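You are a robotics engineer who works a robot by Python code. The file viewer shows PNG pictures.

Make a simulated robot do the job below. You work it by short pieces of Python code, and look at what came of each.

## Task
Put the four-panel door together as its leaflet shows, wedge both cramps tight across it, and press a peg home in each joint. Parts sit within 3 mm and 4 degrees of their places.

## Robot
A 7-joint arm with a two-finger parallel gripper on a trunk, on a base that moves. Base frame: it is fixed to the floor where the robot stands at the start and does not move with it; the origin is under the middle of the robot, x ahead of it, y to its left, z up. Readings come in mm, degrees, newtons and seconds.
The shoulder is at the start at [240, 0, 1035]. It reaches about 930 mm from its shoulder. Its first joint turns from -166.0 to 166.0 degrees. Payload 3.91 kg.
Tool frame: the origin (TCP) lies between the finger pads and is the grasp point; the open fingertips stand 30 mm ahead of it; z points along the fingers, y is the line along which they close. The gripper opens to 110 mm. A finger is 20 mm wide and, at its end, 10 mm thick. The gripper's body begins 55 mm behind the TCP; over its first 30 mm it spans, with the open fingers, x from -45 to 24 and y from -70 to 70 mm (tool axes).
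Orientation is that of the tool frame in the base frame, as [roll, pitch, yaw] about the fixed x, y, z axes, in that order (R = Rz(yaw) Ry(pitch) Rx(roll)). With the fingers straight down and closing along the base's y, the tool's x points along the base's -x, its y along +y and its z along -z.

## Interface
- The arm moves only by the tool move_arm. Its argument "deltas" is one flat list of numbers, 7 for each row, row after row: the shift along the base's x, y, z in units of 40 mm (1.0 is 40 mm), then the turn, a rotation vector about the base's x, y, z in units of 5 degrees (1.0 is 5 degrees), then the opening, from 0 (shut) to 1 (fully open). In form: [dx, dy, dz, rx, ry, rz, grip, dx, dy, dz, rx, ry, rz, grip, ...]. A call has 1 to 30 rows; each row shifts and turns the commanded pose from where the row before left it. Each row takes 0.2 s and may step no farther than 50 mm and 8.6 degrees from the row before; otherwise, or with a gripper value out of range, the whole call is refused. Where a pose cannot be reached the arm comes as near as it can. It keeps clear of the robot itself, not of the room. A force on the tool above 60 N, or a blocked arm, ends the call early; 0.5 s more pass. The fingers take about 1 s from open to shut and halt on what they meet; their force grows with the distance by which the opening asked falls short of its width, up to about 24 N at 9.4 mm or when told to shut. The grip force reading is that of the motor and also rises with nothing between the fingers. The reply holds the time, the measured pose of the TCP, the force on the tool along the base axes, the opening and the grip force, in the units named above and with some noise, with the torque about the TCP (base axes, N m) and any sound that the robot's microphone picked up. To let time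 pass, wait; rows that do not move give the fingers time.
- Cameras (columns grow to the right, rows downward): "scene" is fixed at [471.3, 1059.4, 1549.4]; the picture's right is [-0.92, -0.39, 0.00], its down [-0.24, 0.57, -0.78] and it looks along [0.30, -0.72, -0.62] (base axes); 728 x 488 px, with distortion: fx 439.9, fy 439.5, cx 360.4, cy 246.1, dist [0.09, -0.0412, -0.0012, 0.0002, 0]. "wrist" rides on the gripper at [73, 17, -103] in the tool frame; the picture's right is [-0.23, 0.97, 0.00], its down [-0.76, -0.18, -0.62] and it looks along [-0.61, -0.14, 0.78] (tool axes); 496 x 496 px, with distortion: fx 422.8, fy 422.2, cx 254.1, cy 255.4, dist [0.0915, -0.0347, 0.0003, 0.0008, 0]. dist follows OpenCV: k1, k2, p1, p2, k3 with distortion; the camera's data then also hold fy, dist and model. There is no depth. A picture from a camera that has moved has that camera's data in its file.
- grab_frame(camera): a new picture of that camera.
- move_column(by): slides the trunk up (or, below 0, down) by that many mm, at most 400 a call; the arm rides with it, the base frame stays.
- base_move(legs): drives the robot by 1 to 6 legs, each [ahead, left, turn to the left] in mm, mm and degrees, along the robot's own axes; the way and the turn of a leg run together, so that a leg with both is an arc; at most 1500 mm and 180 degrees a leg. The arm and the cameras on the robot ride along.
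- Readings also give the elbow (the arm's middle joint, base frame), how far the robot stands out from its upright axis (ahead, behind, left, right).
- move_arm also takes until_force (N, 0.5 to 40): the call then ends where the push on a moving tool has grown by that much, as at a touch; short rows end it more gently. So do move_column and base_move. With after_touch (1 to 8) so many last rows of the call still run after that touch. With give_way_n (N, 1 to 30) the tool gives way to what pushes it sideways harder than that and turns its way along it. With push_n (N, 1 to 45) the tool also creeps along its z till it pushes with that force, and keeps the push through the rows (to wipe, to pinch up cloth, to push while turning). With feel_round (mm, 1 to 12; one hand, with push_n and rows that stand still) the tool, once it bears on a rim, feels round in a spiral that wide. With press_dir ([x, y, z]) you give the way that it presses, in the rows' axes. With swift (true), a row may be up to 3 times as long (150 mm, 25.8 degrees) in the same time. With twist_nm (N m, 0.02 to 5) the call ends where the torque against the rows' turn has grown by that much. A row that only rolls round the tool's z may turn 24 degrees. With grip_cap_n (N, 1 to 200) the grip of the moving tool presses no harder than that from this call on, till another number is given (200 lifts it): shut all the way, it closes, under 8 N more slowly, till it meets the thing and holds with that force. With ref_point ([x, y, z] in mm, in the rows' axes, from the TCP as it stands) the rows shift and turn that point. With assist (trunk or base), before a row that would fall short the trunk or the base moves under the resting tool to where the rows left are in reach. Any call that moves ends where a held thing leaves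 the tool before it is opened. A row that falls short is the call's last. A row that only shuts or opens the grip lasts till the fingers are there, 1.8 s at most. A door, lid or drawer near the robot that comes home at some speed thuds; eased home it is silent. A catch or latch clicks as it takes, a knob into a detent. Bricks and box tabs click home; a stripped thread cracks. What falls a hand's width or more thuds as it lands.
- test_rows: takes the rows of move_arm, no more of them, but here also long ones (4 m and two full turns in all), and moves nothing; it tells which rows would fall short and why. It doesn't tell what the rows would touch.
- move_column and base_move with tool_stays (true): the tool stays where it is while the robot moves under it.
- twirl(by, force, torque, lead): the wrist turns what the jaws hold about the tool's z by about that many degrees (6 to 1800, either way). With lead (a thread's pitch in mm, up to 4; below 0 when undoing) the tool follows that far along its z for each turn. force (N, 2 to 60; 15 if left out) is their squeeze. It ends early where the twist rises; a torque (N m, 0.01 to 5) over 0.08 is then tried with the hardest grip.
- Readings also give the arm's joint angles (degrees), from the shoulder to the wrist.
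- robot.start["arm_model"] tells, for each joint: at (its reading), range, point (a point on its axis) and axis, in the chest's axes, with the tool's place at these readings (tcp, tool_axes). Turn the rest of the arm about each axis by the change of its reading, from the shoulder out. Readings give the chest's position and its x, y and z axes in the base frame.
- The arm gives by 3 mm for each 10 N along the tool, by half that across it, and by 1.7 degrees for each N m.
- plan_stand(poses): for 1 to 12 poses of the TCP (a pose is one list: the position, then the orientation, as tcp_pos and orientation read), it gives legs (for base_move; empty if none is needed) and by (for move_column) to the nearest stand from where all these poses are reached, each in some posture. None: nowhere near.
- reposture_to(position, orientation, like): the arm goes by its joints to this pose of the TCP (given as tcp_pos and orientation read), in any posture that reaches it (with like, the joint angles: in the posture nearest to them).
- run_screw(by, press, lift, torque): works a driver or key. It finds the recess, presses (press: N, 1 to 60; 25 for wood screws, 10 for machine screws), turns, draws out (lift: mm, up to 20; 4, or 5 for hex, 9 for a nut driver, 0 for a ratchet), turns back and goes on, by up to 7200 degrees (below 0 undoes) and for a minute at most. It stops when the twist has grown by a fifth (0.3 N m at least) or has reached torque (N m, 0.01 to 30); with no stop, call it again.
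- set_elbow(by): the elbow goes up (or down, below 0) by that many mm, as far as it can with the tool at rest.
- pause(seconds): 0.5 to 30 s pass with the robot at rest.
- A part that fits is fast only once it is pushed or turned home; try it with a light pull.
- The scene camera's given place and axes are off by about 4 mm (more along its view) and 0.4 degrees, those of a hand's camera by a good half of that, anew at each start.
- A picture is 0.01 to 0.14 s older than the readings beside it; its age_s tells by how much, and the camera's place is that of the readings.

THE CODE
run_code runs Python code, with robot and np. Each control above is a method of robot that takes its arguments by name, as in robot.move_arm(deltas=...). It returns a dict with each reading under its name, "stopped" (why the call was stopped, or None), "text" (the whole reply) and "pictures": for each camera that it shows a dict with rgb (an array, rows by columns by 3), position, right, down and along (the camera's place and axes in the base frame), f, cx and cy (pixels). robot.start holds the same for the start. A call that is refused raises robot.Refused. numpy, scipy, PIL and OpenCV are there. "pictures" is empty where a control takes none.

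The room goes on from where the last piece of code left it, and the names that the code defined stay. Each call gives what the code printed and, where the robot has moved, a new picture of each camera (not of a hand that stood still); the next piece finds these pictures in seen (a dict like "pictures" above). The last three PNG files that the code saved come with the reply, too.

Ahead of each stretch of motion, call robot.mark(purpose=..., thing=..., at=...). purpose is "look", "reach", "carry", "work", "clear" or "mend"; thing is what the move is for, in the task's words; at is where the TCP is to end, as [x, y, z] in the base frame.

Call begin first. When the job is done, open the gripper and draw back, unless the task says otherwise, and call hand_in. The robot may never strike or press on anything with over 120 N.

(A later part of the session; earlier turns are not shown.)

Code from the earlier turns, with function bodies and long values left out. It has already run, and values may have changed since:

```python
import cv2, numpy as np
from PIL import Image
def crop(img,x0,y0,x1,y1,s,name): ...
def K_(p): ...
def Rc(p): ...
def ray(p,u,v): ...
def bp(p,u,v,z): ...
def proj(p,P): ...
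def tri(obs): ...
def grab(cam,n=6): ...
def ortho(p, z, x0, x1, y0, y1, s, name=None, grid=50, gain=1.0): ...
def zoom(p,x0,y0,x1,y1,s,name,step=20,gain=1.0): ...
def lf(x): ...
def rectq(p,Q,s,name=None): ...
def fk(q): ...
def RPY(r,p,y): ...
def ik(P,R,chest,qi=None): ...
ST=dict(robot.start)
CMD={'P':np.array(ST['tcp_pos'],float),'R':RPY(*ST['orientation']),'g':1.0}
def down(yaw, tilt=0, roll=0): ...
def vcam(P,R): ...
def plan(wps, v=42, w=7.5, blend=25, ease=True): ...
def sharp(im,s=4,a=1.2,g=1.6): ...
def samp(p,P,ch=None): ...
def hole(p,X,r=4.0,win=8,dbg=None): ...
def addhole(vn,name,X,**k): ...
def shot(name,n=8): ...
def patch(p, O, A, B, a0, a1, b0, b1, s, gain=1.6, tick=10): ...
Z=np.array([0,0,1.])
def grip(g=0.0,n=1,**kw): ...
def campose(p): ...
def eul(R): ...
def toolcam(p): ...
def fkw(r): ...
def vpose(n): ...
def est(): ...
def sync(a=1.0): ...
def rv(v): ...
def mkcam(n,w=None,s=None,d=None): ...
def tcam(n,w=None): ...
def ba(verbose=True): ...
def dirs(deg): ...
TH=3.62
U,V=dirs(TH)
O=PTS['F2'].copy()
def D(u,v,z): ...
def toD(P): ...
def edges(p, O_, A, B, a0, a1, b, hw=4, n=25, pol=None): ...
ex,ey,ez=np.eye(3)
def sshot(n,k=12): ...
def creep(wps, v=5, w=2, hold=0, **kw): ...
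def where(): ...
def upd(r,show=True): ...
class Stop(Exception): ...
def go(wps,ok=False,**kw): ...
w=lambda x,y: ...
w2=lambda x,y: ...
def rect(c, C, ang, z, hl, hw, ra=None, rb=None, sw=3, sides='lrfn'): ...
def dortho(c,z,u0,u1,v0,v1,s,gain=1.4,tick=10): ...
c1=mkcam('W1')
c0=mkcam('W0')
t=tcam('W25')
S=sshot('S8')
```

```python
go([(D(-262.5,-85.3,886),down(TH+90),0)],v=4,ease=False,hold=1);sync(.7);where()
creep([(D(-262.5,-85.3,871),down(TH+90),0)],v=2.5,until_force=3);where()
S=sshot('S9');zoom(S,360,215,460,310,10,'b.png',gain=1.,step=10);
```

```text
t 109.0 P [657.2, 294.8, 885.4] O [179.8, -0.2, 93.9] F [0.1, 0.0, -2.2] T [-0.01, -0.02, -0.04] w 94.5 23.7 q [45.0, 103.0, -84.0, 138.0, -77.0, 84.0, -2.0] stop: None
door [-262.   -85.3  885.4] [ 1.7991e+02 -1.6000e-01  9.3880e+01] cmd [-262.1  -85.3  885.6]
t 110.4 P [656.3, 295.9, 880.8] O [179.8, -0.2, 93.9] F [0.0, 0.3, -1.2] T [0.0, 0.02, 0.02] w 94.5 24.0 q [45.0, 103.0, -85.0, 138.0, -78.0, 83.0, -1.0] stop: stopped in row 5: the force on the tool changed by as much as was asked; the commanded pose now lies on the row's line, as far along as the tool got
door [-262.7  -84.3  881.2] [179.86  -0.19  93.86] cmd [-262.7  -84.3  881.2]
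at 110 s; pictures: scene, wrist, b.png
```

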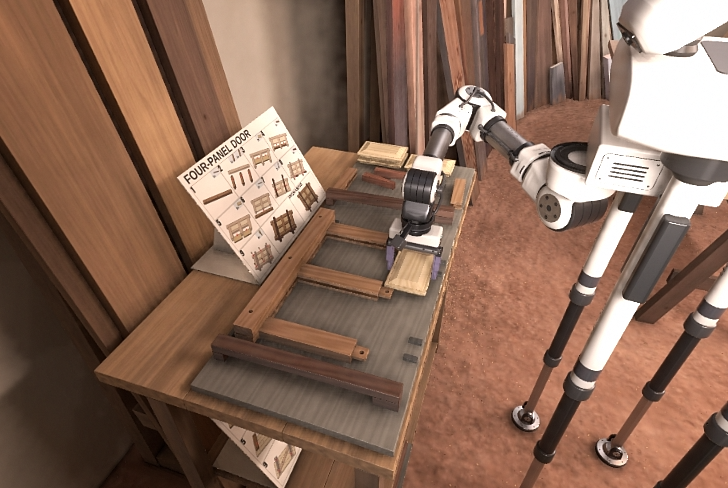

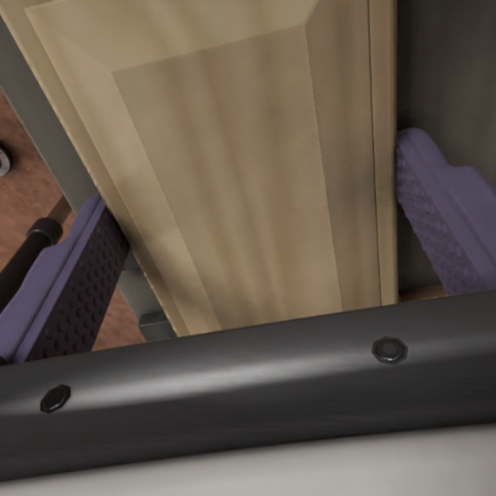

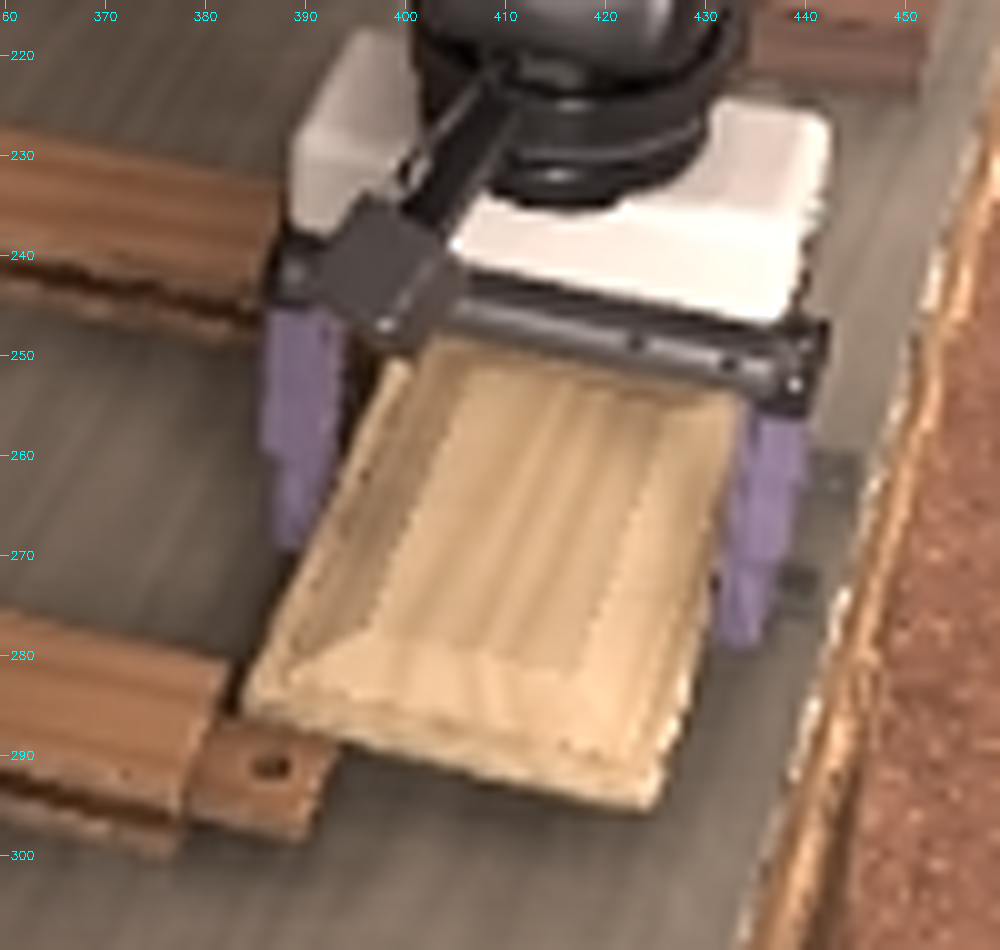

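```python
def fieldpose(n):
    # in-hand panel: field edges at two stations give height and pitch
    t=tcam(n);o=[]
    for a0,a1 in((-20,5),(20,42)):
        l=edges(t,(0,0,17.5),ex,ey,a0,a1,25.3,hw=2.5);r=edges(t,(0,0,17.5),ex,ey,a0,a1,-25.8,hw=2.5);m=(a0+a1)/2
        o.append(round(l[0]+m*np.radians(l[1])-r[0]-m*np.radians(r[1]),2))
    f=edges(t,(0,0,17.5),ey,ex,-20,20,50,hw=7)
    return o,f.tolist()
shot('W26')
for n in('W24','W25','W26'):print(n,fieldpose(n))
creep([(D(-262.5,-86.3,881.5),down(TH+90),0),(D(-262.5,-86.3,872),None,0)],v=2.2,until_force=3);where()
shot('W27');print(fieldpose('W27'))
S=sshot('S9');zoom(S,360,215,460,310,10,'b.png',gain=1.,step=10);
```

```text
W24 ([np.float64(50.63), np.float64(50.63)], [50.07, 0.01, 0.03])
W25 ([np.float64(50.61), np.float64(50.7)], [50.0, 0.01, 0.0])
W26 ([np.float64(50.6), np.float64(50.99)], [49.46, -0.05, 0.05])
t 112.0 P [655.5, 292.3, 875.7] O [-179.7, 0.0, 93.3] F [-0.5, 0.4, -0.4] T [-0.06, -0.04, 0.01] w 94.5 23.7 q [45.0, 103.0, -86.0, 138.0, -78.0, 83.0, -1.0] stop: stopped in row 5: the force on the tool changed by as much as was asked; the commanded pose now lies on the row's line, as far along as the tool got
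door [-263.2  -86.7  875.7] [-1.797e+02  1.000e-01  9.327e+01] cmd [-263.2  -86.7  875.7]
([np.float64(50.6), np.float64(51.0)], [49.45, -0.01, 0.05])
at 112 s; pictures: scene, wrist, b.png
```

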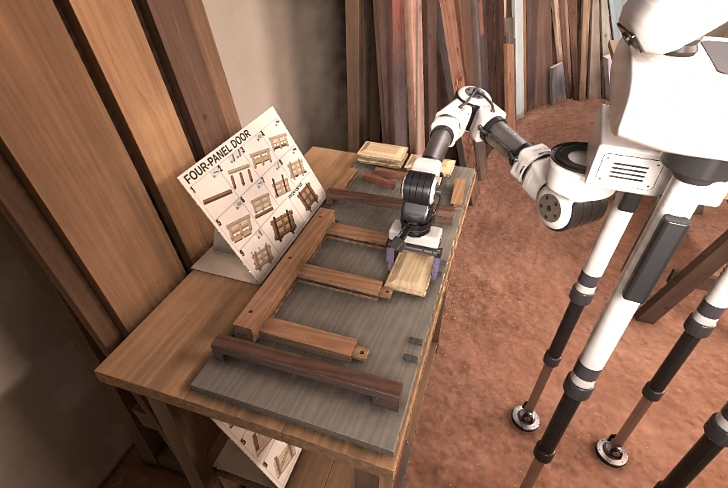

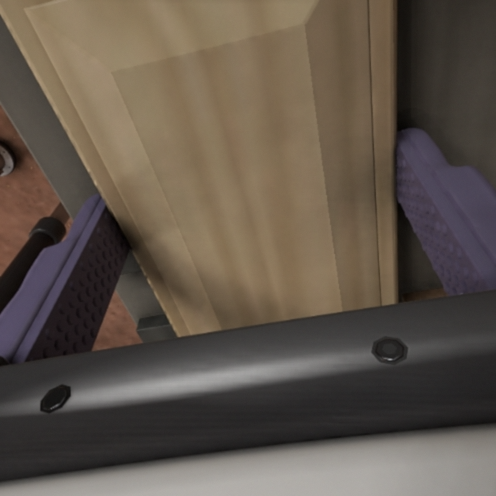

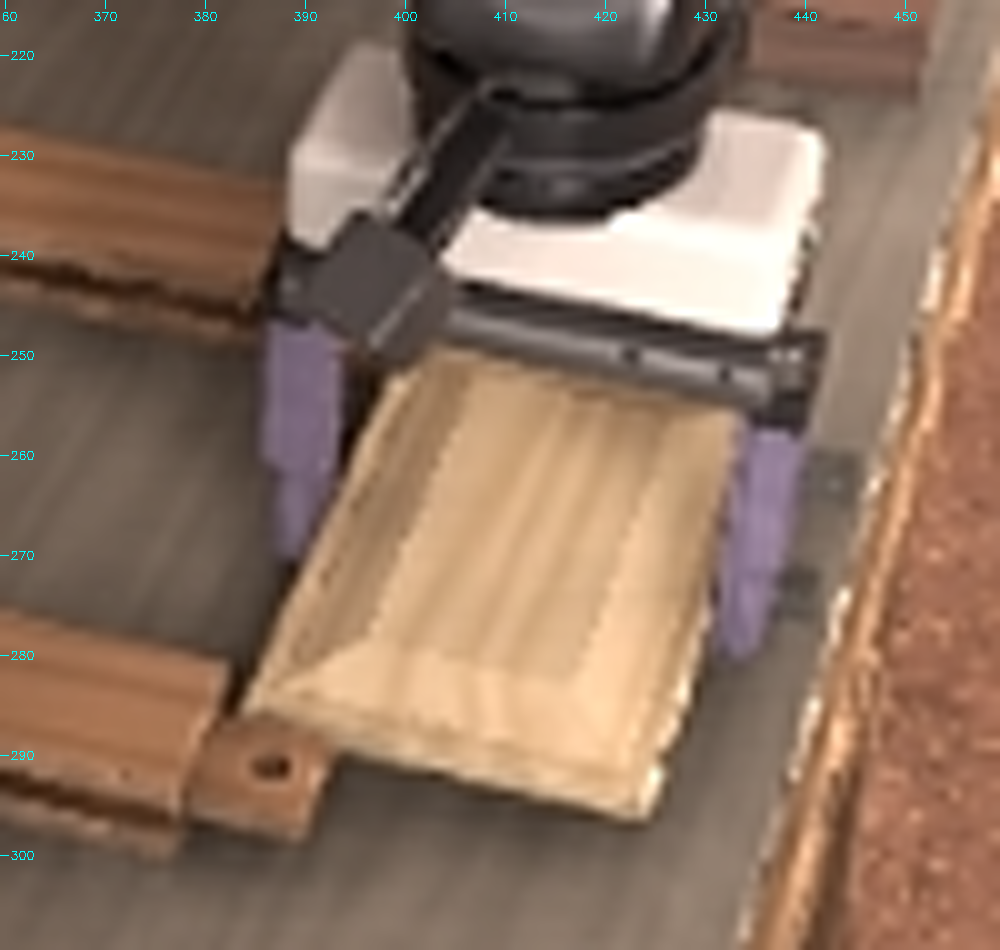

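```python
creep([(D(-262.5,-86.7,873.2),None,0)],v=1.3,hold=2);where()
shot('W27');print(fieldpose('W27'))
```

```text
t 113.1 P [656.8, 293.2, 875.1] O [-179.9, 0.2, 93.4] F [-0.9, 1.7, 1.8] T [-0.18, -0.09, 0.03] w 94.5 23.6 q [45.0, 103.0, -86.0, 138.0, -79.0, 83.0, -1.0] stop: None
    ['mean force: [-0.74, 1.48, 1.92]']
door [-262.8  -86.6  875.1] [-179.85    0.25   93.35] cmd [-262.5  -86.7  873.2]
([np.float64(50.65), np.float64(50.83)], [49.8, -0.02, 0.0])
at 113 s; pictures: scene, wrist
```

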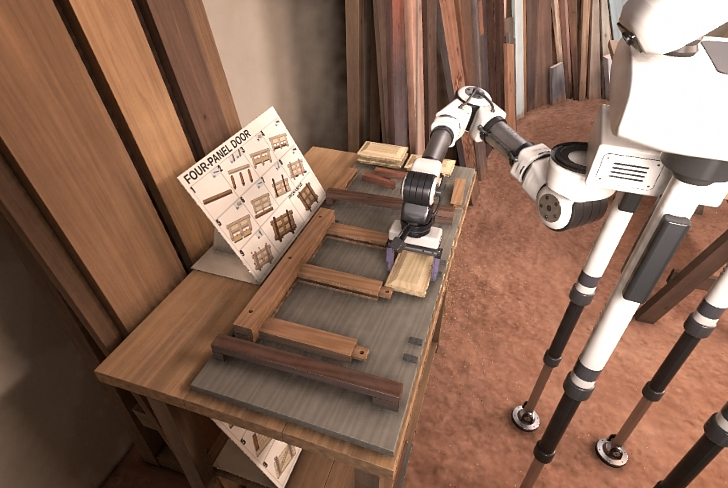

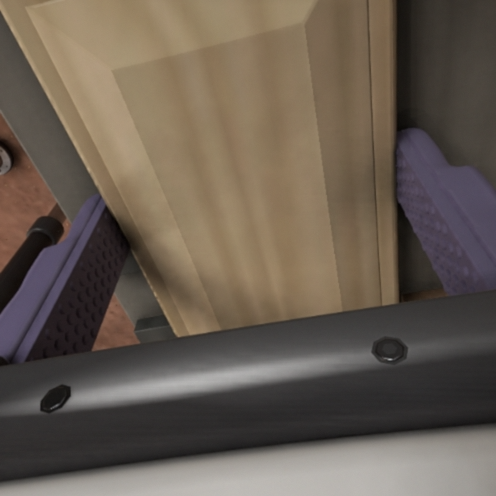

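```python
robot.mark(purpose='work',thing='first panel into the grooves',at=D(-90,-86,874).round().tolist())
creep([(D(-261.5,-86.3,872.6),None,0),(D(-240,-86.3,872.9),None,0)],v=2.5,until_force=7);where()
shot('W27');print(fieldpose('W27'))
```

```text
t 115.5 P [678.8, 296.0, 873.6] O [-179.8, 0.0, 93.5] F [-2.5, -0.3, 3.5] T [0.07, -0.08, 0.02] w 94.5 23.8 q [44.0, 102.0, -87.0, 134.0, -79.0, 83.0, -4.0] stop: None
door [-239.5  -85.5  873.9] [-1.7973e+02 -3.0000e-02  9.3440e+01] cmd [-240.   -86.3  872.9]
([np.float64(50.67), np.float64(50.68)], [50.0, 0.0, 0.0])
at 116 s; pictures: scene, wrist
```

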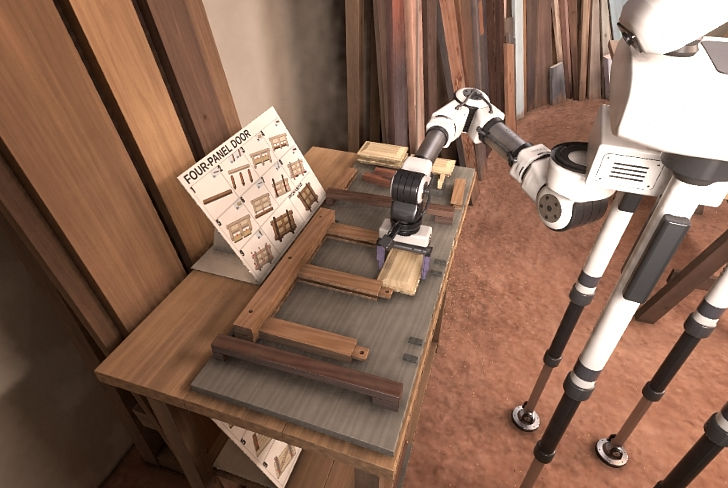

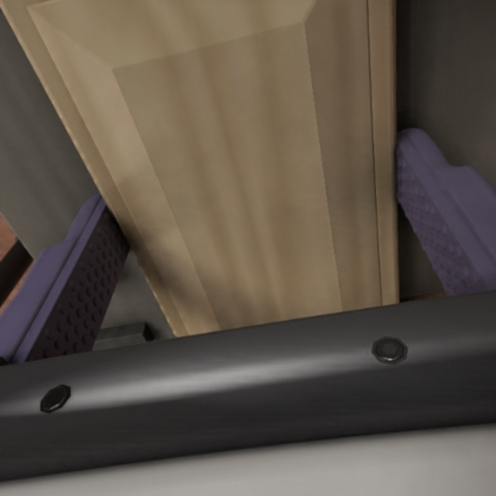

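```python
creep([(D(-225,-86.3,873.5),None,0),(D(-98,-86.6,873.5),None,0)],v=5,until_force=7);where()
c=mkcam('W22')
Image.fromarray(np.vstack([ortho(c,863.3,595,685,-190,0,6,grid=10,gain=1.6),ortho(mkcam('W0'),863.3,595,685,-190,0,6,grid=10,gain=1.3)])).save('a.png')
```

```text
t 116.8 P [686.5, 295.9, 874.0] O [-179.8, 0.0, 93.5] F [-0.7, 0.5, 0.2] T [0.0, -0.1, -0.02] w 94.5 23.9 q [44.0, 102.0, -88.0, 133.0, -79.0, 83.0, -5.0] stop: stopped in row 4: the force on the tool changed by as much as was asked; the commanded pose now lies on the row's line, as far along as the tool got
door [-233.   -85.4  874.3] [-1.7973e+02 -1.0000e-02  9.3400e+01] cmd [-233.   -85.4  874.3]
at 117 s; pictures: scene, wrist, a.png
```

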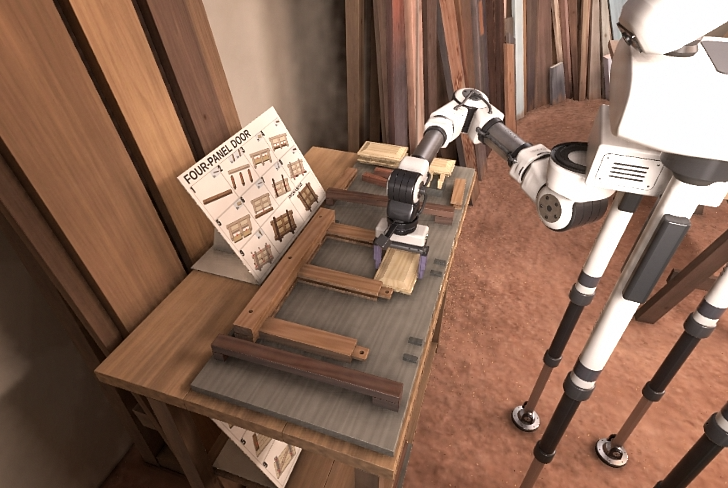

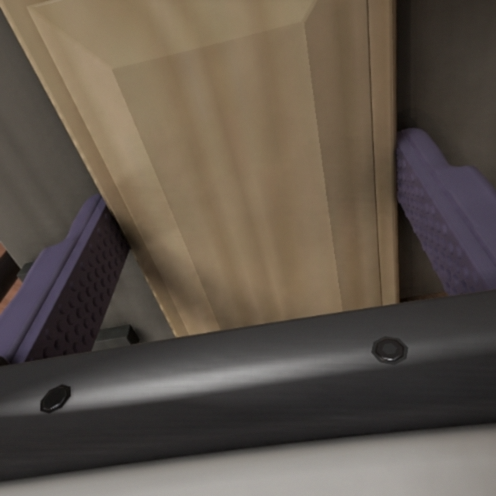

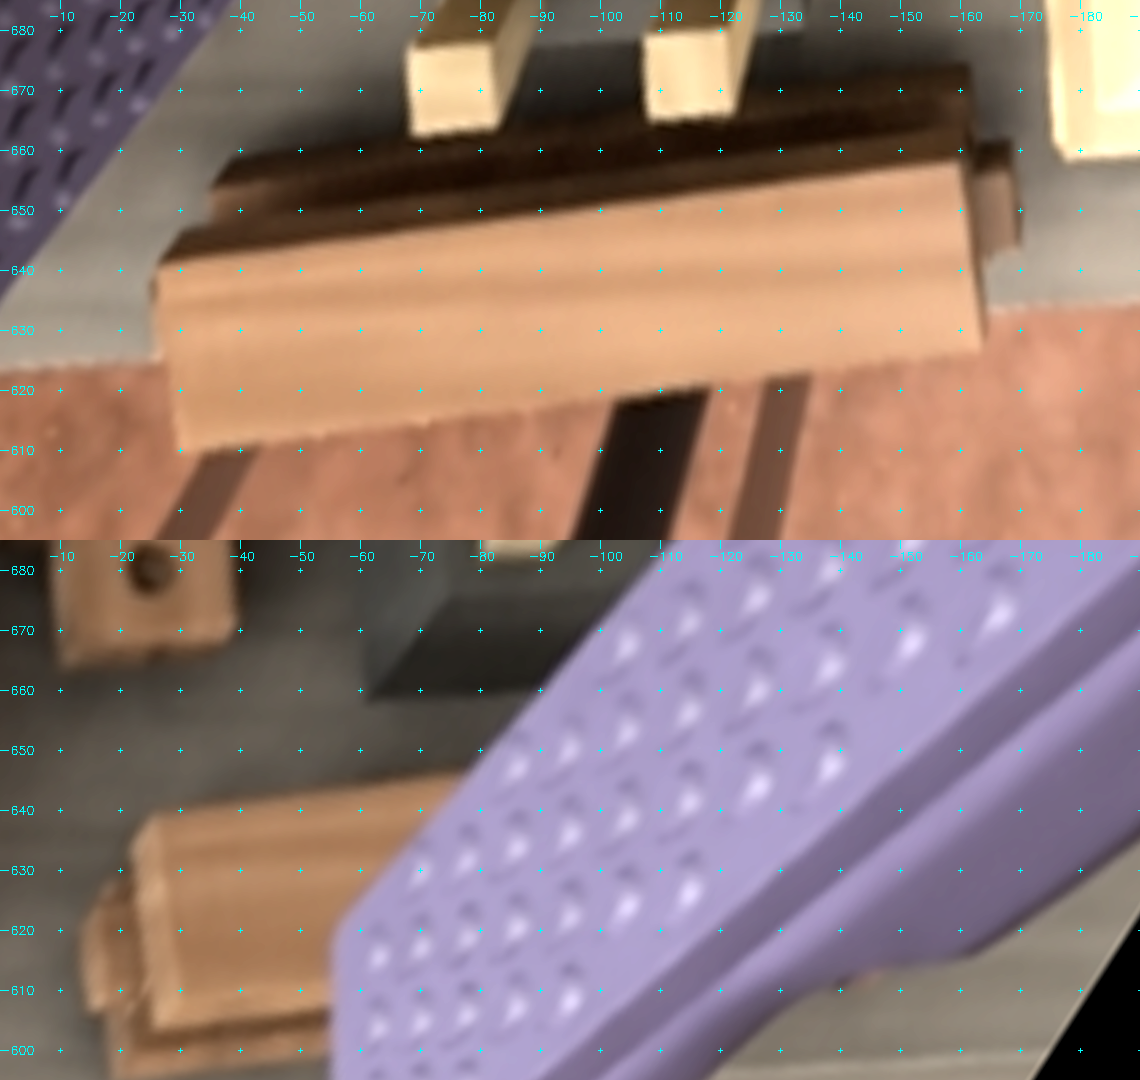

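```python
creep([(D(-229.5,-85.4,874.3),None,0)],v=1.2,hold=3);where()
```

```text
t 118.1 P [691.2, 295.3, 875.1] O [-179.8, -0.1, 93.5] F [-0.5, 0.2, 0.5] T [-0.05, -0.06, -0.01] w 94.5 23.1 q [44.0, 102.0, -88.0, 132.0, -79.0, 84.0, -6.0] stop: None
    ['mean force: [-0.24, 0.0, 0.11]']
door [-227.8  -86.6  874.4] [-1.7977e+02 -1.1000e-01  9.3430e+01] cmd [-229.5  -85.4  874.3]
at 118 s; pictures: scene, wrist
```

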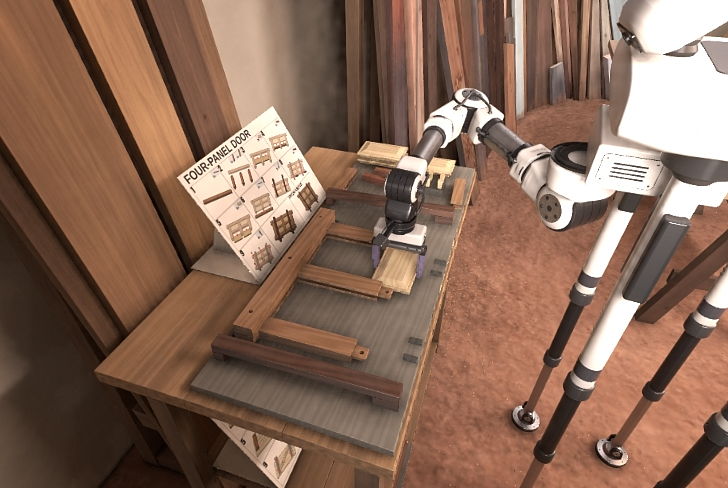

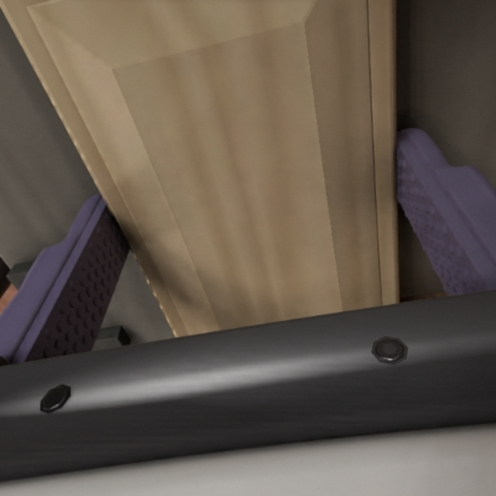

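```python
creep([(D(-215,-85.3,874.6),None,0),(D(-99,-85.6,874.6),None,0)],v=5,until_force=10);where()
```

```text
t 123.9 P [820.9, 303.5, 873.7] O [-179.7, 0.0, 93.3] F [-0.8, -1.1, -0.7] T [-0.02, -0.03, -0.04] w 94.5 23.9 q [36.0, 101.0, -91.0, 108.0, -80.0, 86.0, -22.0] stop: None
door [-97.8 -86.6 873.9] [-179.69   -0.     93.24] cmd [-99.  -85.6 874.6]
at 124 s; pictures: scene, wrist
```

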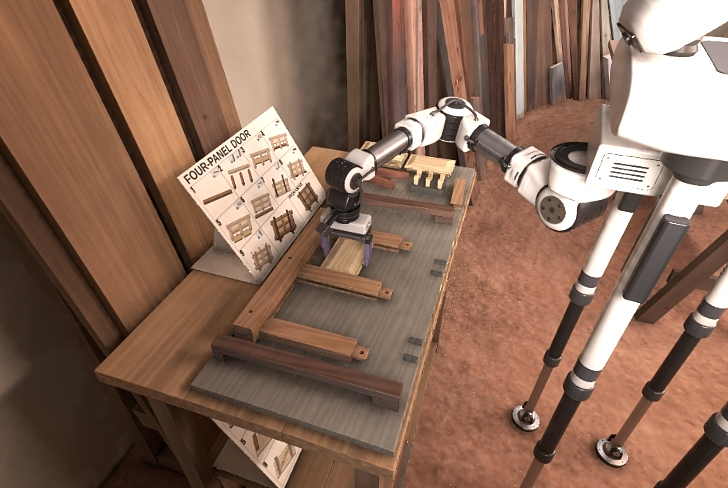

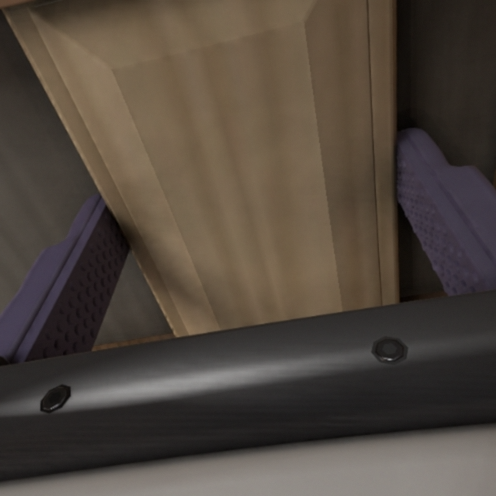

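```python
sync(.7)
grip(.95)
go([(D(-98,-86.6,903),None,.95),(D(-125,-88,908),down(TH+60),.85),(D(-163,-88.5,906),down(TH+8),.62),(D(-165,-88.5,898),down(TH),.62),(D(-165,-88.5,874),None,.62)],v=24,w=8)
sync(.8);where()
creep([(D(-116,-88.5,874),down(TH),None)],v=5,until_force=8);where()
shot('W28');c=mkcam('W28')
Image.fromarray(dortho(c,854,-160,-45,-165,-15,6,gain=1.5)).save('a.png')
```

```text
t 124.7 P [820.9, 303.6, 873.7] O [-179.7, 0.0, 93.3] F [-0.6, 0.0, -0.5] T [0.01, 0.0, -0.01] w 104.3 0.0 q [36.0, 101.0, -91.0, 108.0, -80.0, 86.0, -22.0] stop: None
    ['mean force: [-0.1, -0.17, -0.05]']
t 128.4 P [753.9, 297.5, 871.9] O [179.9, 0.1, 4.0] F [0.9, 0.5, 0.8] T [-0.01, 0.01, -0.01] w 68.1 0.1 q [41.0, 107.0, -93.0, 121.0, -77.0, 79.0, 74.0] stop: None
door [-166.   -87.9  871.7] [1.7991e+02 1.3000e-01 3.9100e+00] cmd [-165.8  -88.   872.2]
t 131.0 P [804.5, 299.6, 875.4] O [179.9, 0.2, 3.4] F [-1.5, -0.1, 0.3] T [-0.01, 0.02, 0.01] w 68.1 0.1 q [38.0, 106.0, -94.0, 112.0, -76.0, 80.0, 68.0] stop: None
door [-114.9  -89.3  875. ] [179.89   0.19   3.38] cmd [-116.   -88.5  874. ]
at 131 s; pictures: scene, wrist, a.png
```

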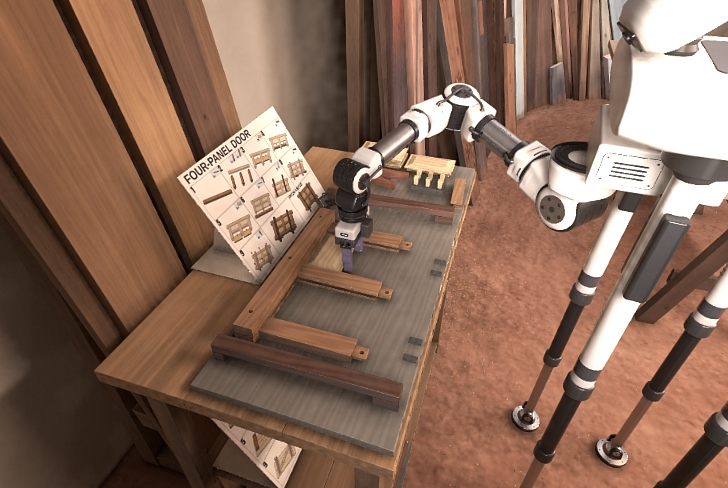

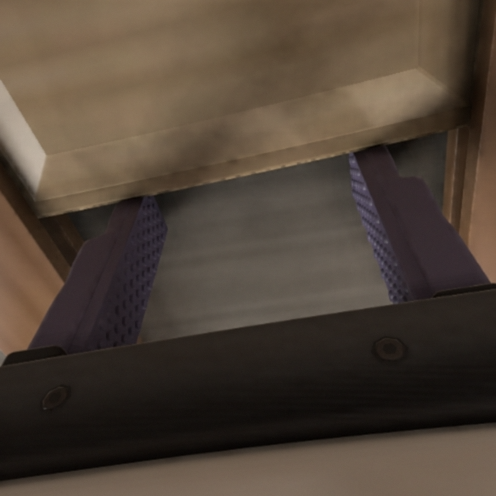

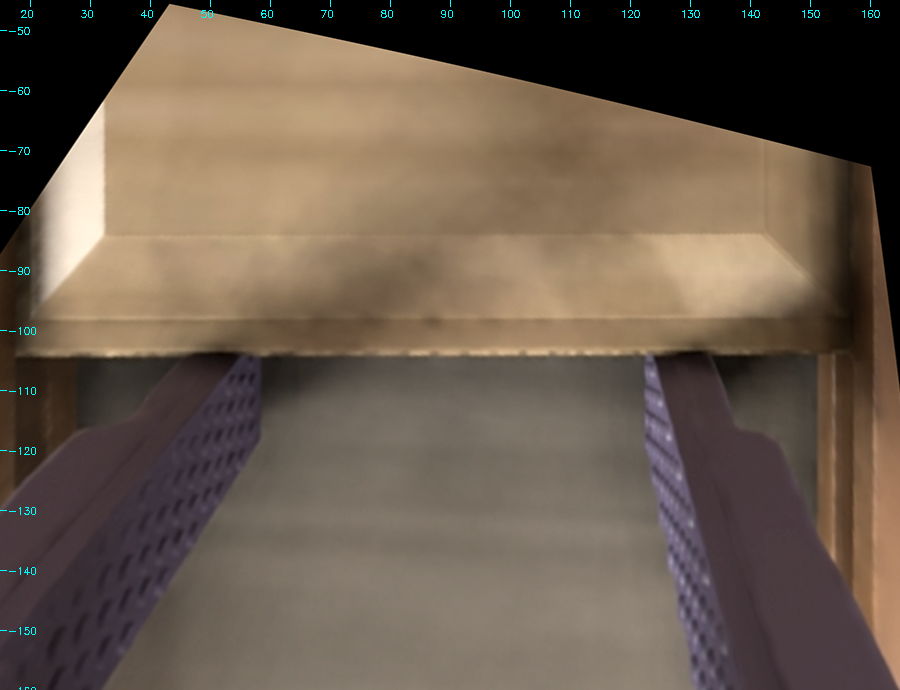

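```python
robot.mark(purpose='reach',thing='second panel',at=[753,-218,885])
sync(.7)
go([(D(-121,-88.5,885),None,.62),(D(-125,-110,940),None,.7),((770,-150,975),None,1),((760,-218,975),down(3.4),1)],v=46,hold=1)
shot('W29');c3=mkcam('W29')
for z in(862,864,866): print(z,rect(c3,(753,-218.7),3.4,z,75.3,47.3,ra=(-5,30),rb=(-30,30),sides='lrn'))
ortho(c3,864,640,830,-290,-140,5,'a.png',gain=1.1,grid=20);
S=sshot('S10');print([toD(hole(S,D(-227,v,854.8),win=4)[0]).round(2) for v in(179,0,-179)])
```

```text
t 134.4 P [760.9, -216.6, 976.5] O [179.7, -0.1, 3.7] F [-0.3, -1.3, 0.0] T [-0.01, 0.0, -0.03] w 109.0 0.1 q [89.0, 103.0, -82.0, 89.0, -77.0, 98.0, -2.0] stop: None
862 {'l': [46.22, 0.19, 0.02], 'r': [-49.22, 0.13, 0.02], 'n': [-75.95, -0.04, 0.06]}
864 {'l': [45.67, 0.16, 0.02], 'r': [-48.89, 0.12, 0.04], 'n': [-74.49, -0.03, 0.08]}
866 {'l': [45.12, 0.19, 0.02], 'r': [-48.58, 0.16, 0.03], 'n': [-73.13, -0.03, 0.03]}
[array([-227.97,  178.31,  854.8 ]), array([-227.73,    4.07,  854.8 ]), array([-228.46, -177.61,  854.8 ])]
at 134 s; pictures: scene, wrist, a.png
```

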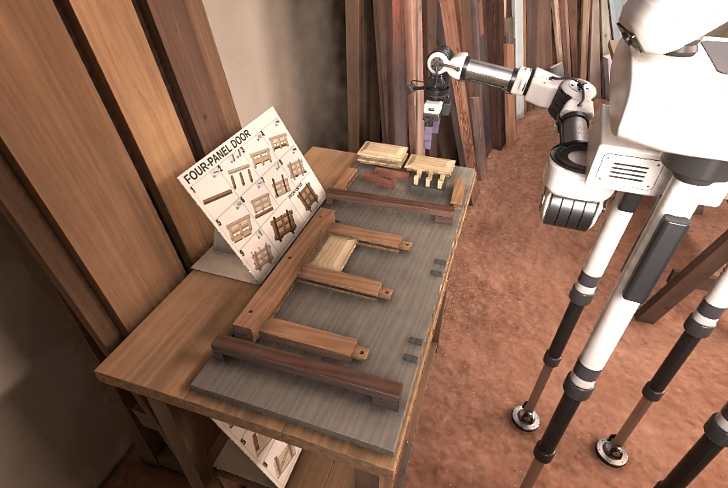

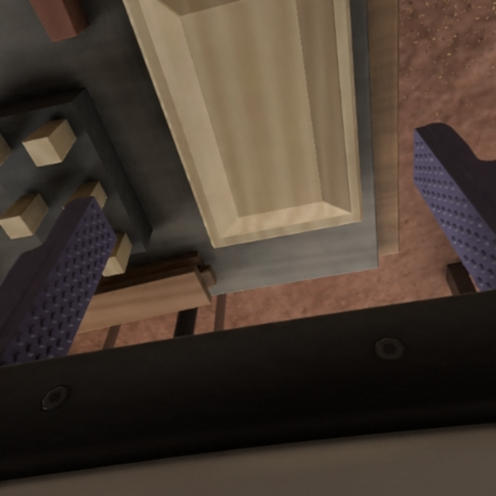

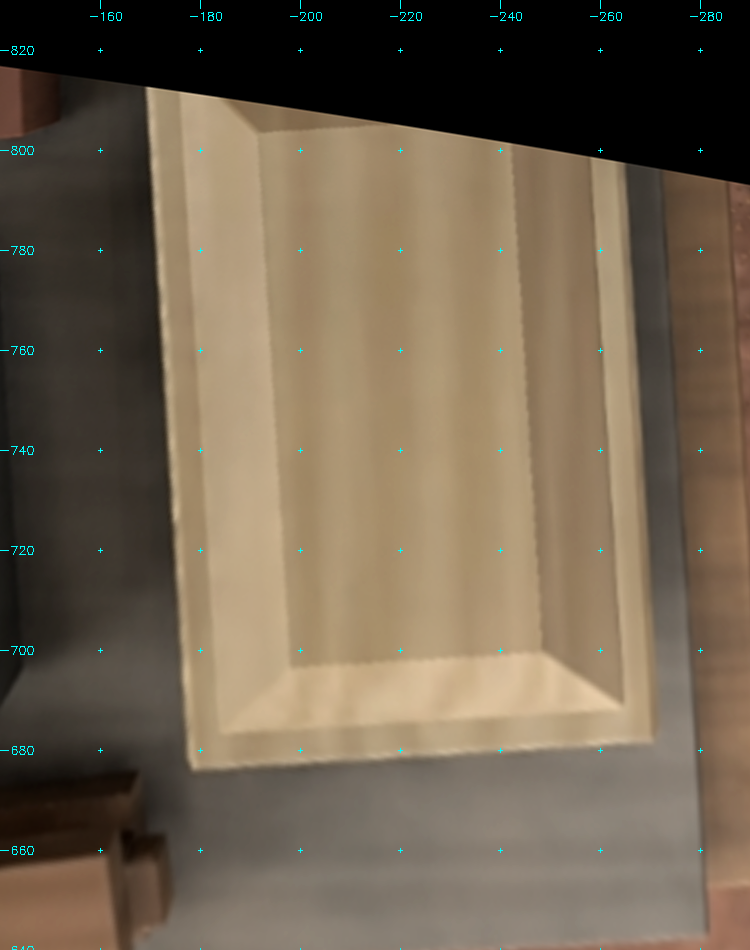

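```python
def pick_panel(C,ang,zt,name):
    sync(.7)
    go([((C[0],C[1],zt+52),down(ang),1),((C[0],C[1],zt+27),None,1)],v=30)
    sync(.7)
    creep([((C[0],C[1],zt+20.5),down(ang),1)],v=3.5,until_force=5)
    if ST['stopped']: raise Stop('touch')
    grip(0,n=2);P,R=est();print(P.round(1),eul(R))
    shot(name);print(fieldpose(name));A,B=dirs(ang)
    print('offset by position',((np.r_[C[:2],0]-P)@A).round(2))
pick_panel((753.6,-220.3),3.5,863.7,'W30')
```

```text
t 135.8 P [754.3, -220.9, 889.9] O [-179.8, 0.0, 3.7] F [-0.5, -0.4, -0.5] T [-0.02, 0.01, -0.01] w 109.0 0.1 q [91.0, 97.0, -88.0, 93.0, -83.0, 92.0, -2.0] stop: None
t 136.7 P [754.8, -220.2, 884.2] O [-179.8, 0.1, 3.2] F [-0.6, 0.4, -0.3] T [-0.01, 0.01, -0.05] w 109.0 0.0 q [91.0, 97.0, -88.0, 93.0, -83.0, 91.0, -1.0] stop: None
t 137.9 P [754.9, -220.1, 884.2] O [-179.8, 0.1, 3.2] F [-0.2, 0.0, 0.0] T [-0.03, -0.01, -0.01] w 94.4 24.0 q [91.0, 97.0, -88.0, 93.0, -83.0, 91.0, -1.0] stop: None
    ['mean force: [-0.05, 0.26, 0.23]']
[ 753.3 -220.3  884.4] [-1.7975e+02  1.3000e-01  3.1800e+00]
([np.float64(50.75), np.float64(50.77)], [51.82, 0.22, 0.03])
offset by position 0.27
at 138 s; pictures: scene, wrist
```

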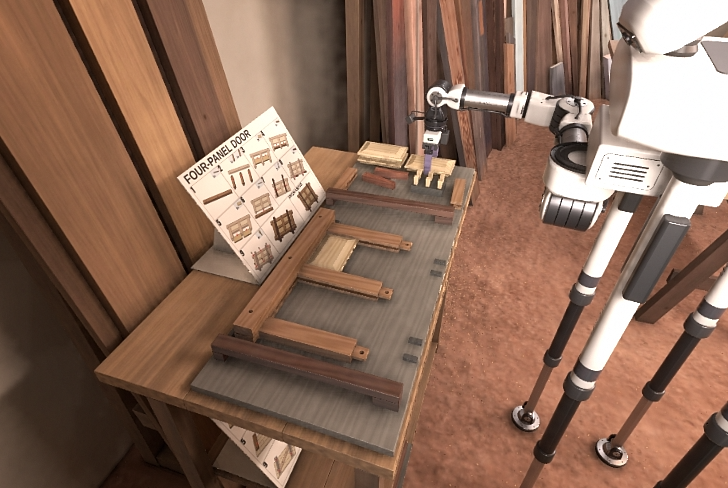

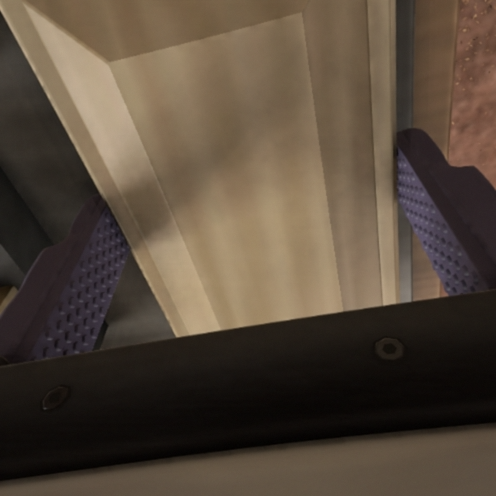

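```python
def at(pt,Pw,R): return np.array(Pw)-R@np.array(pt,float)   # TCP that puts tool point pt at Pw
def pw(pt):
    P,R=est();return toD(P+R@np.array(pt,float)).round(1)
PL=np.array([-75.8,0,23.5]);PH=np.array([74.8,0,23.5]);R90=down(TH+90);Rt=rv(4.5*U)@R90
sync(.7)
robot.mark(purpose='carry',thing='second panel, left bay',at=D(-262,89,874).round().tolist())
go([((753.5,-220,935),None,0),((748,-160,955),down(15),0),(D(-255,-120,950),R90,0),(at(PL,D(-264,15,915),Rt),Rt,0),(at(PL,D(-264,21.5,895),Rt),Rt,0),(at(PL,D(-264,21.5,866),Rt),Rt,0)],v=36,hold=1)
sync(.7);print(pw(PL),pw(PH))
creep([(at(PL,D(-263,21.5,852.5),Rt),Rt,0)],v=3.5,until_force=4);print(pw(PL),pw(PH))
```

```text
t 139.8 P [734.6, -104.0, 953.5] O [179.5, 0.0, 25.4] F [0.1, 0.5, -0.9] T [0.03, 0.0, -0.01] w 8.3 0.0 q [92.0, 102.0, -79.0, 110.0, -76.0, 96.0, -5.0] stop: stopped in row 8: the held thing left the tool; the commanded pose is now the measured one
Traceback (most recent call last):
  File "code67", line 8, in <module>
    go([((753.5,-220,935),None,0),((748,-160,955),down(15),0),(D(-255,-120,950),R90,0),(at(PL,D(-264,15,915),Rt),Rt,0),(at(PL,D(-264,21.5,895),Rt),Rt,0),(at(PL,D(-264,21.5,866),Rt),Rt,0)],v=36,hold=1)
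    ~~^^^^^^^^^^^^^^^^^^^^^^^^^^^^^^^^^^^^^^^^^^^^^^^^^^^^^^^^^^^^^^^^^^^^^^^^^^^^^^^^^^^^^^^^^^^^^^^^^^^^^^^^^^^^^^^^^^^^^^^^^^^^^^^^^^^^^^^^^^^^^^^^^^^^^^^^^^^^^^^^^^^^^^^^^^^^^^^^^^^^^^^^^^^^^^^^^^
  File "code41", line 6, in go
    if r is not None and r['stopped'] and not ok and 'until_force' not in kw: raise Stop(r['stopped'])
                                                                              ^^^^^^^^^^^^^^^^^^^^^^^^
Stop: stopped in row 8: the held thing left the tool; the commanded pose is now the measured one
at 140 s; pictures: scene, wrist
```

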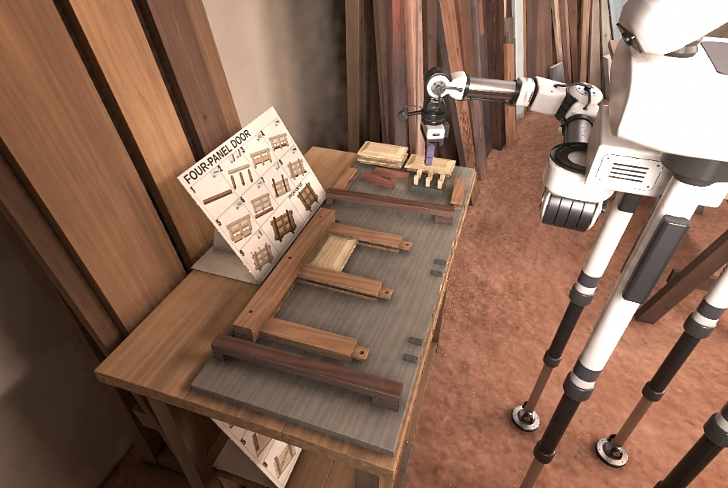

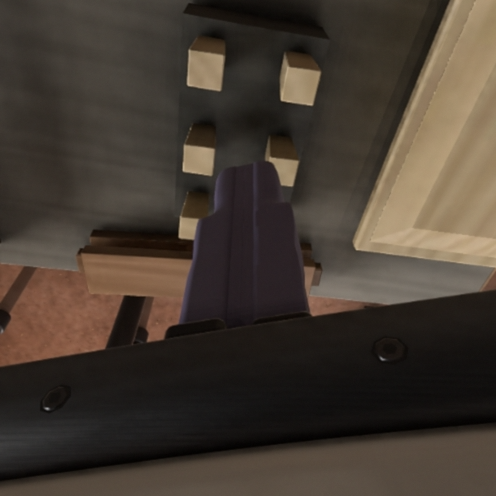

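```python
print(ST['text'])
shot('W31');c=mkcam('W31')
ortho(c,863.7,640,830,-290,-40,4.4,'a.png',gain=1.1,grid=20)
S=sshot('S11');Image.fromarray(np.vstack([zoom(mkcam(n),395,140,470,195,12,None,gain=.9,step=10) for n in('S10','S11')])).save('b.png')
print(rect(c,(753.6,-220.3),3.5,863.7,75.3,47.3,ra=(-60,30),rb=(5,40),sides='ln',sw=8))
```

```text
t: 139.8
tcp_pos: [734.6, -104.0, 953.5]
orientation: [179.5, 0.0, 25.4]
ft_force: [0.1, 0.5, -0.9]
wrist_torque: [0.03, 0.0, -0.01]
grip_width: 8.3
grasp_force: 0.0
joint angles: [91.8, 101.5, -79.2, 110.4, -75.8, 95.9, -5.3]
elbow: [387.4, -196.6, 1114.6]
trunk travel left (down, up): [-549.0, 133.0]
robot x, y, heading: [128.8, 154.9, -0.3]
stands out: [708.0, 340.0, 340.0, 420.0]
chest position: [264.6, 159.7, 1034.1]
chest axes: [[1.0, -0.0036, 0.0], [0.0036, 1.0, -0.0002], [0.0, 0.0002, 1.0]]
{'l': [49.61, -0.59, 0.03], 'n': [-76.25, 0.6, 0.05]}
at 140 s; pictures: a.png, b.png
```

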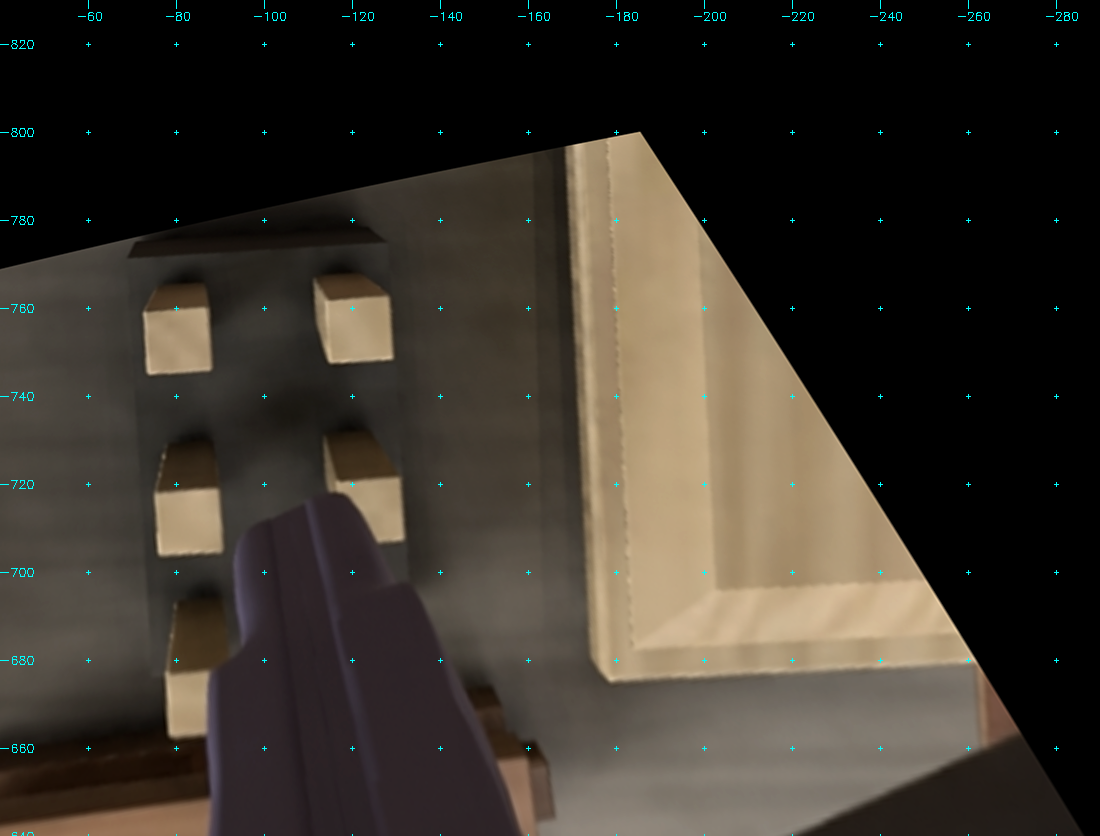

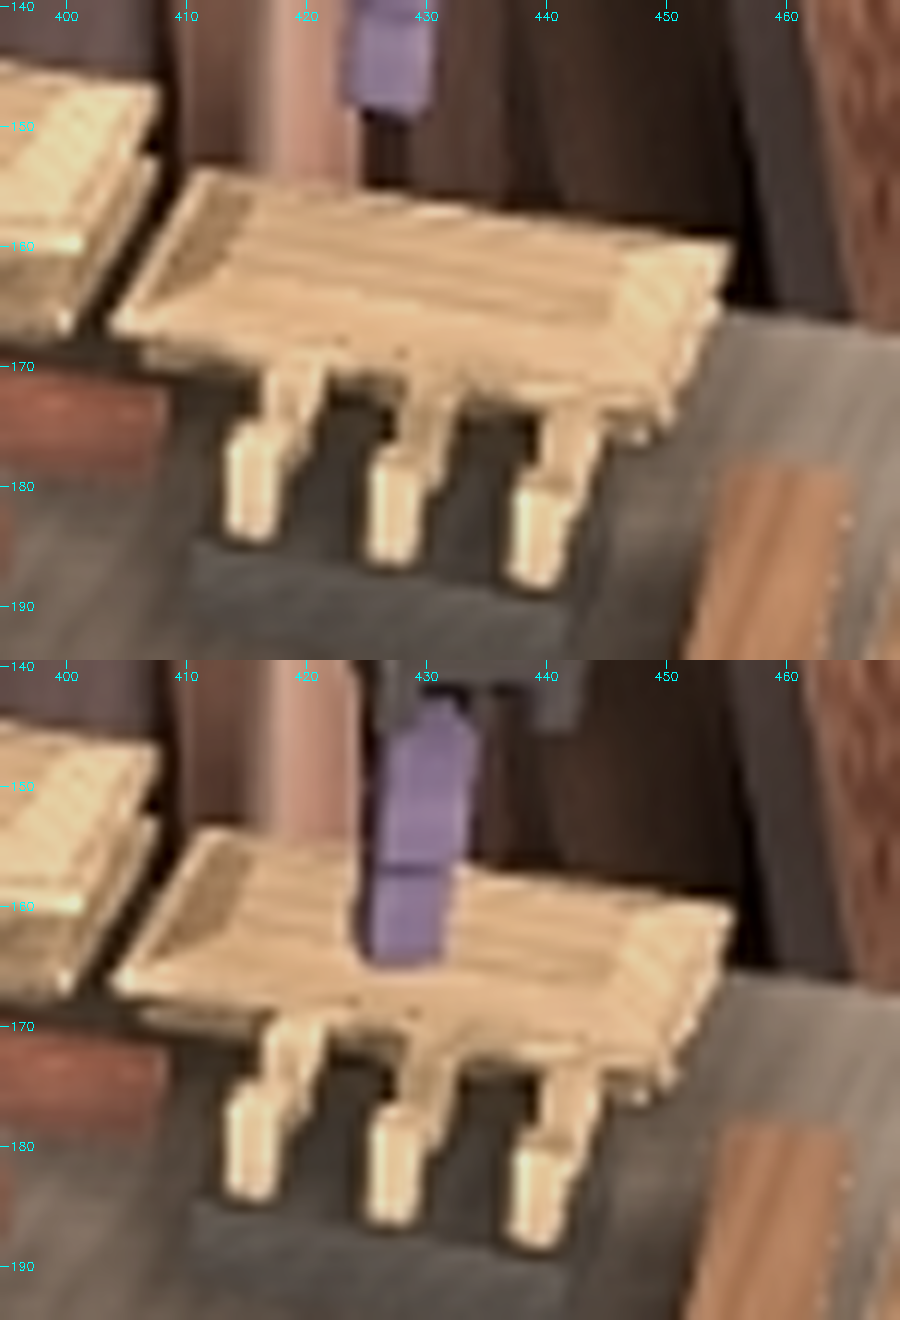

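```python
robot.mark(purpose='mend',thing='second panel, slipped',at=[753,-220,883])
sync();CMD['g']=.08
go([((745,-180,960),down(10),.8),((752.5,-220.4,945),down(3),1),((752.5,-220.4,935),down(3),1)],v=24,hold=1)
sync(.7)
go([((752.5,-220.4,889),down(3),1)],v=24)
sync(.7)
creep([((752.5,-220.4,882.7),down(3),1)],v=3.5,until_force=5)
grip(0,n=2);P,R=est();print(P.round(1),eul(R))
shot('W32');print(fieldpose('W32'))
go([(CMD['P']+[0,0,40],None,0)],v=14,hold=1)
shot('W33');print(fieldpose('W33'))
```

```text
t 142.0 P [754.3, -221.0, 934.7] O [-179.9, 0.1, 3.0] F [-0.3, -0.3, 0.0] T [0.01, -0.01, 0.03] w 110.0 0.0 q [91.0, 100.0, -85.0, 91.0, -79.0, 95.0, -2.0] stop: None
t 143.2 P [753.1, -219.9, 891.1] O [-179.9, 0.0, 3.1] F [1.0, 0.2, -0.3] T [-0.02, 0.0, -0.02] w 110.0 0.1 q [91.0, 97.0, -88.0, 94.0, -82.0, 91.0, -1.0] stop: None
t 144.1 P [752.3, -220.5, 881.2] O [-179.9, 0.1, 3.1] F [-0.4, 0.4, 0.4] T [0.01, 0.0, 0.01] w 110.0 0.1 q [91.0, 97.0, -89.0, 93.0, -83.0, 91.0, -1.0] stop: None
t 145.4 P [752.8, -220.1, 881.3] O [179.8, 0.0, 3.1] F [1.2, -0.1, 0.2] T [-0.01, -0.02, 0.02] w 94.5 24.2 q [91.0, 97.0, -89.0, 94.0, -83.0, 91.0, -1.0] stop: None
    ['mean force: [-0.09, 0.05, 0.04]']
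[ 752.8 -220.2  881.5] [1.7982e+02 1.0000e-02 3.0400e+00]
([np.float64(51.78), np.float64(51.78)], [51.38, -0.09, 0.02])
t 146.8 P [753.5, -220.9, 921.7] O [179.8, 0.0, 3.1] F [0.1, 0.2, -2.1] T [0.0, -0.03, 0.01] w 94.5 24.0 q [91.0, 100.0, -86.0, 92.0, -80.0, 94.0, -1.0] stop: None
([np.float64(51.77), np.float64(51.79)], [51.38, -0.08, 0.03])
at 147 s; pictures: scene, wrist
```

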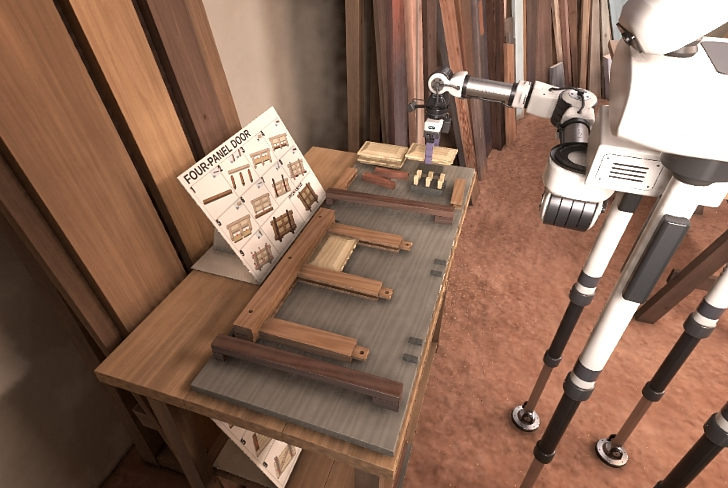

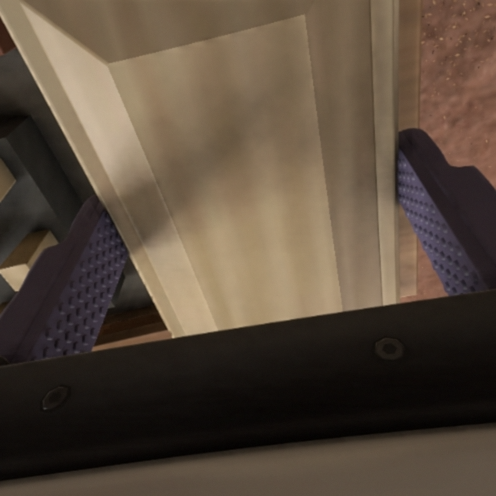

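```python
PL=np.array([-75.8,0,20.9]);PH=np.array([74.8,0,20.9])
sync(.7)
robot.mark(purpose='carry',thing='second panel, left bay',at=D(-262,89,872).round().tolist())
go([((750,-200,942),None,0),((742,-140,945),down(20),0),(D(-240,-200,940),down(75),0),(D(-255,-100,925),R90,0),(at(PL,D(-264,5,895),Rt),Rt,0),(at(PL,D(-264,21.5,885),Rt),Rt,0),(at(PL,D(-264,21.5,866),Rt),Rt,0)],v=28,w=7,hold=1)
sync(.7);print(pw(PL),pw(PH))
creep([(at(PL,D(-263,21.5,852.5),Rt),Rt,0)],v=3.5,until_force=4);print(pw(PL),pw(PH))
```

```text
t 153.0 P [645.0, 474.7, 892.4] O [-179.9, -4.6, 93.6] F [0.3, 0.1, -1.3] T [0.02, 0.02, -0.01] w 94.5 24.1 q [15.0, 105.0, -88.0, 121.0, -77.0, 79.0, 12.0] stop: None
[-262.9   21.6  865.4] [-262.7  171.7  877.4]
t 154.3 P [644.8, 475.4, 880.3] O [179.8, -5.1, 93.6] F [-1.4, -0.3, 1.4] T [0.26, -0.08, 0.06] w 94.5 23.8 q [15.0, 104.0, -90.0, 122.0, -79.0, 78.0, 13.0] stop: None
[-262.4   21.9  853.3] [-262.3  171.9  866.4]
at 154 s; pictures: scene, wrist
```

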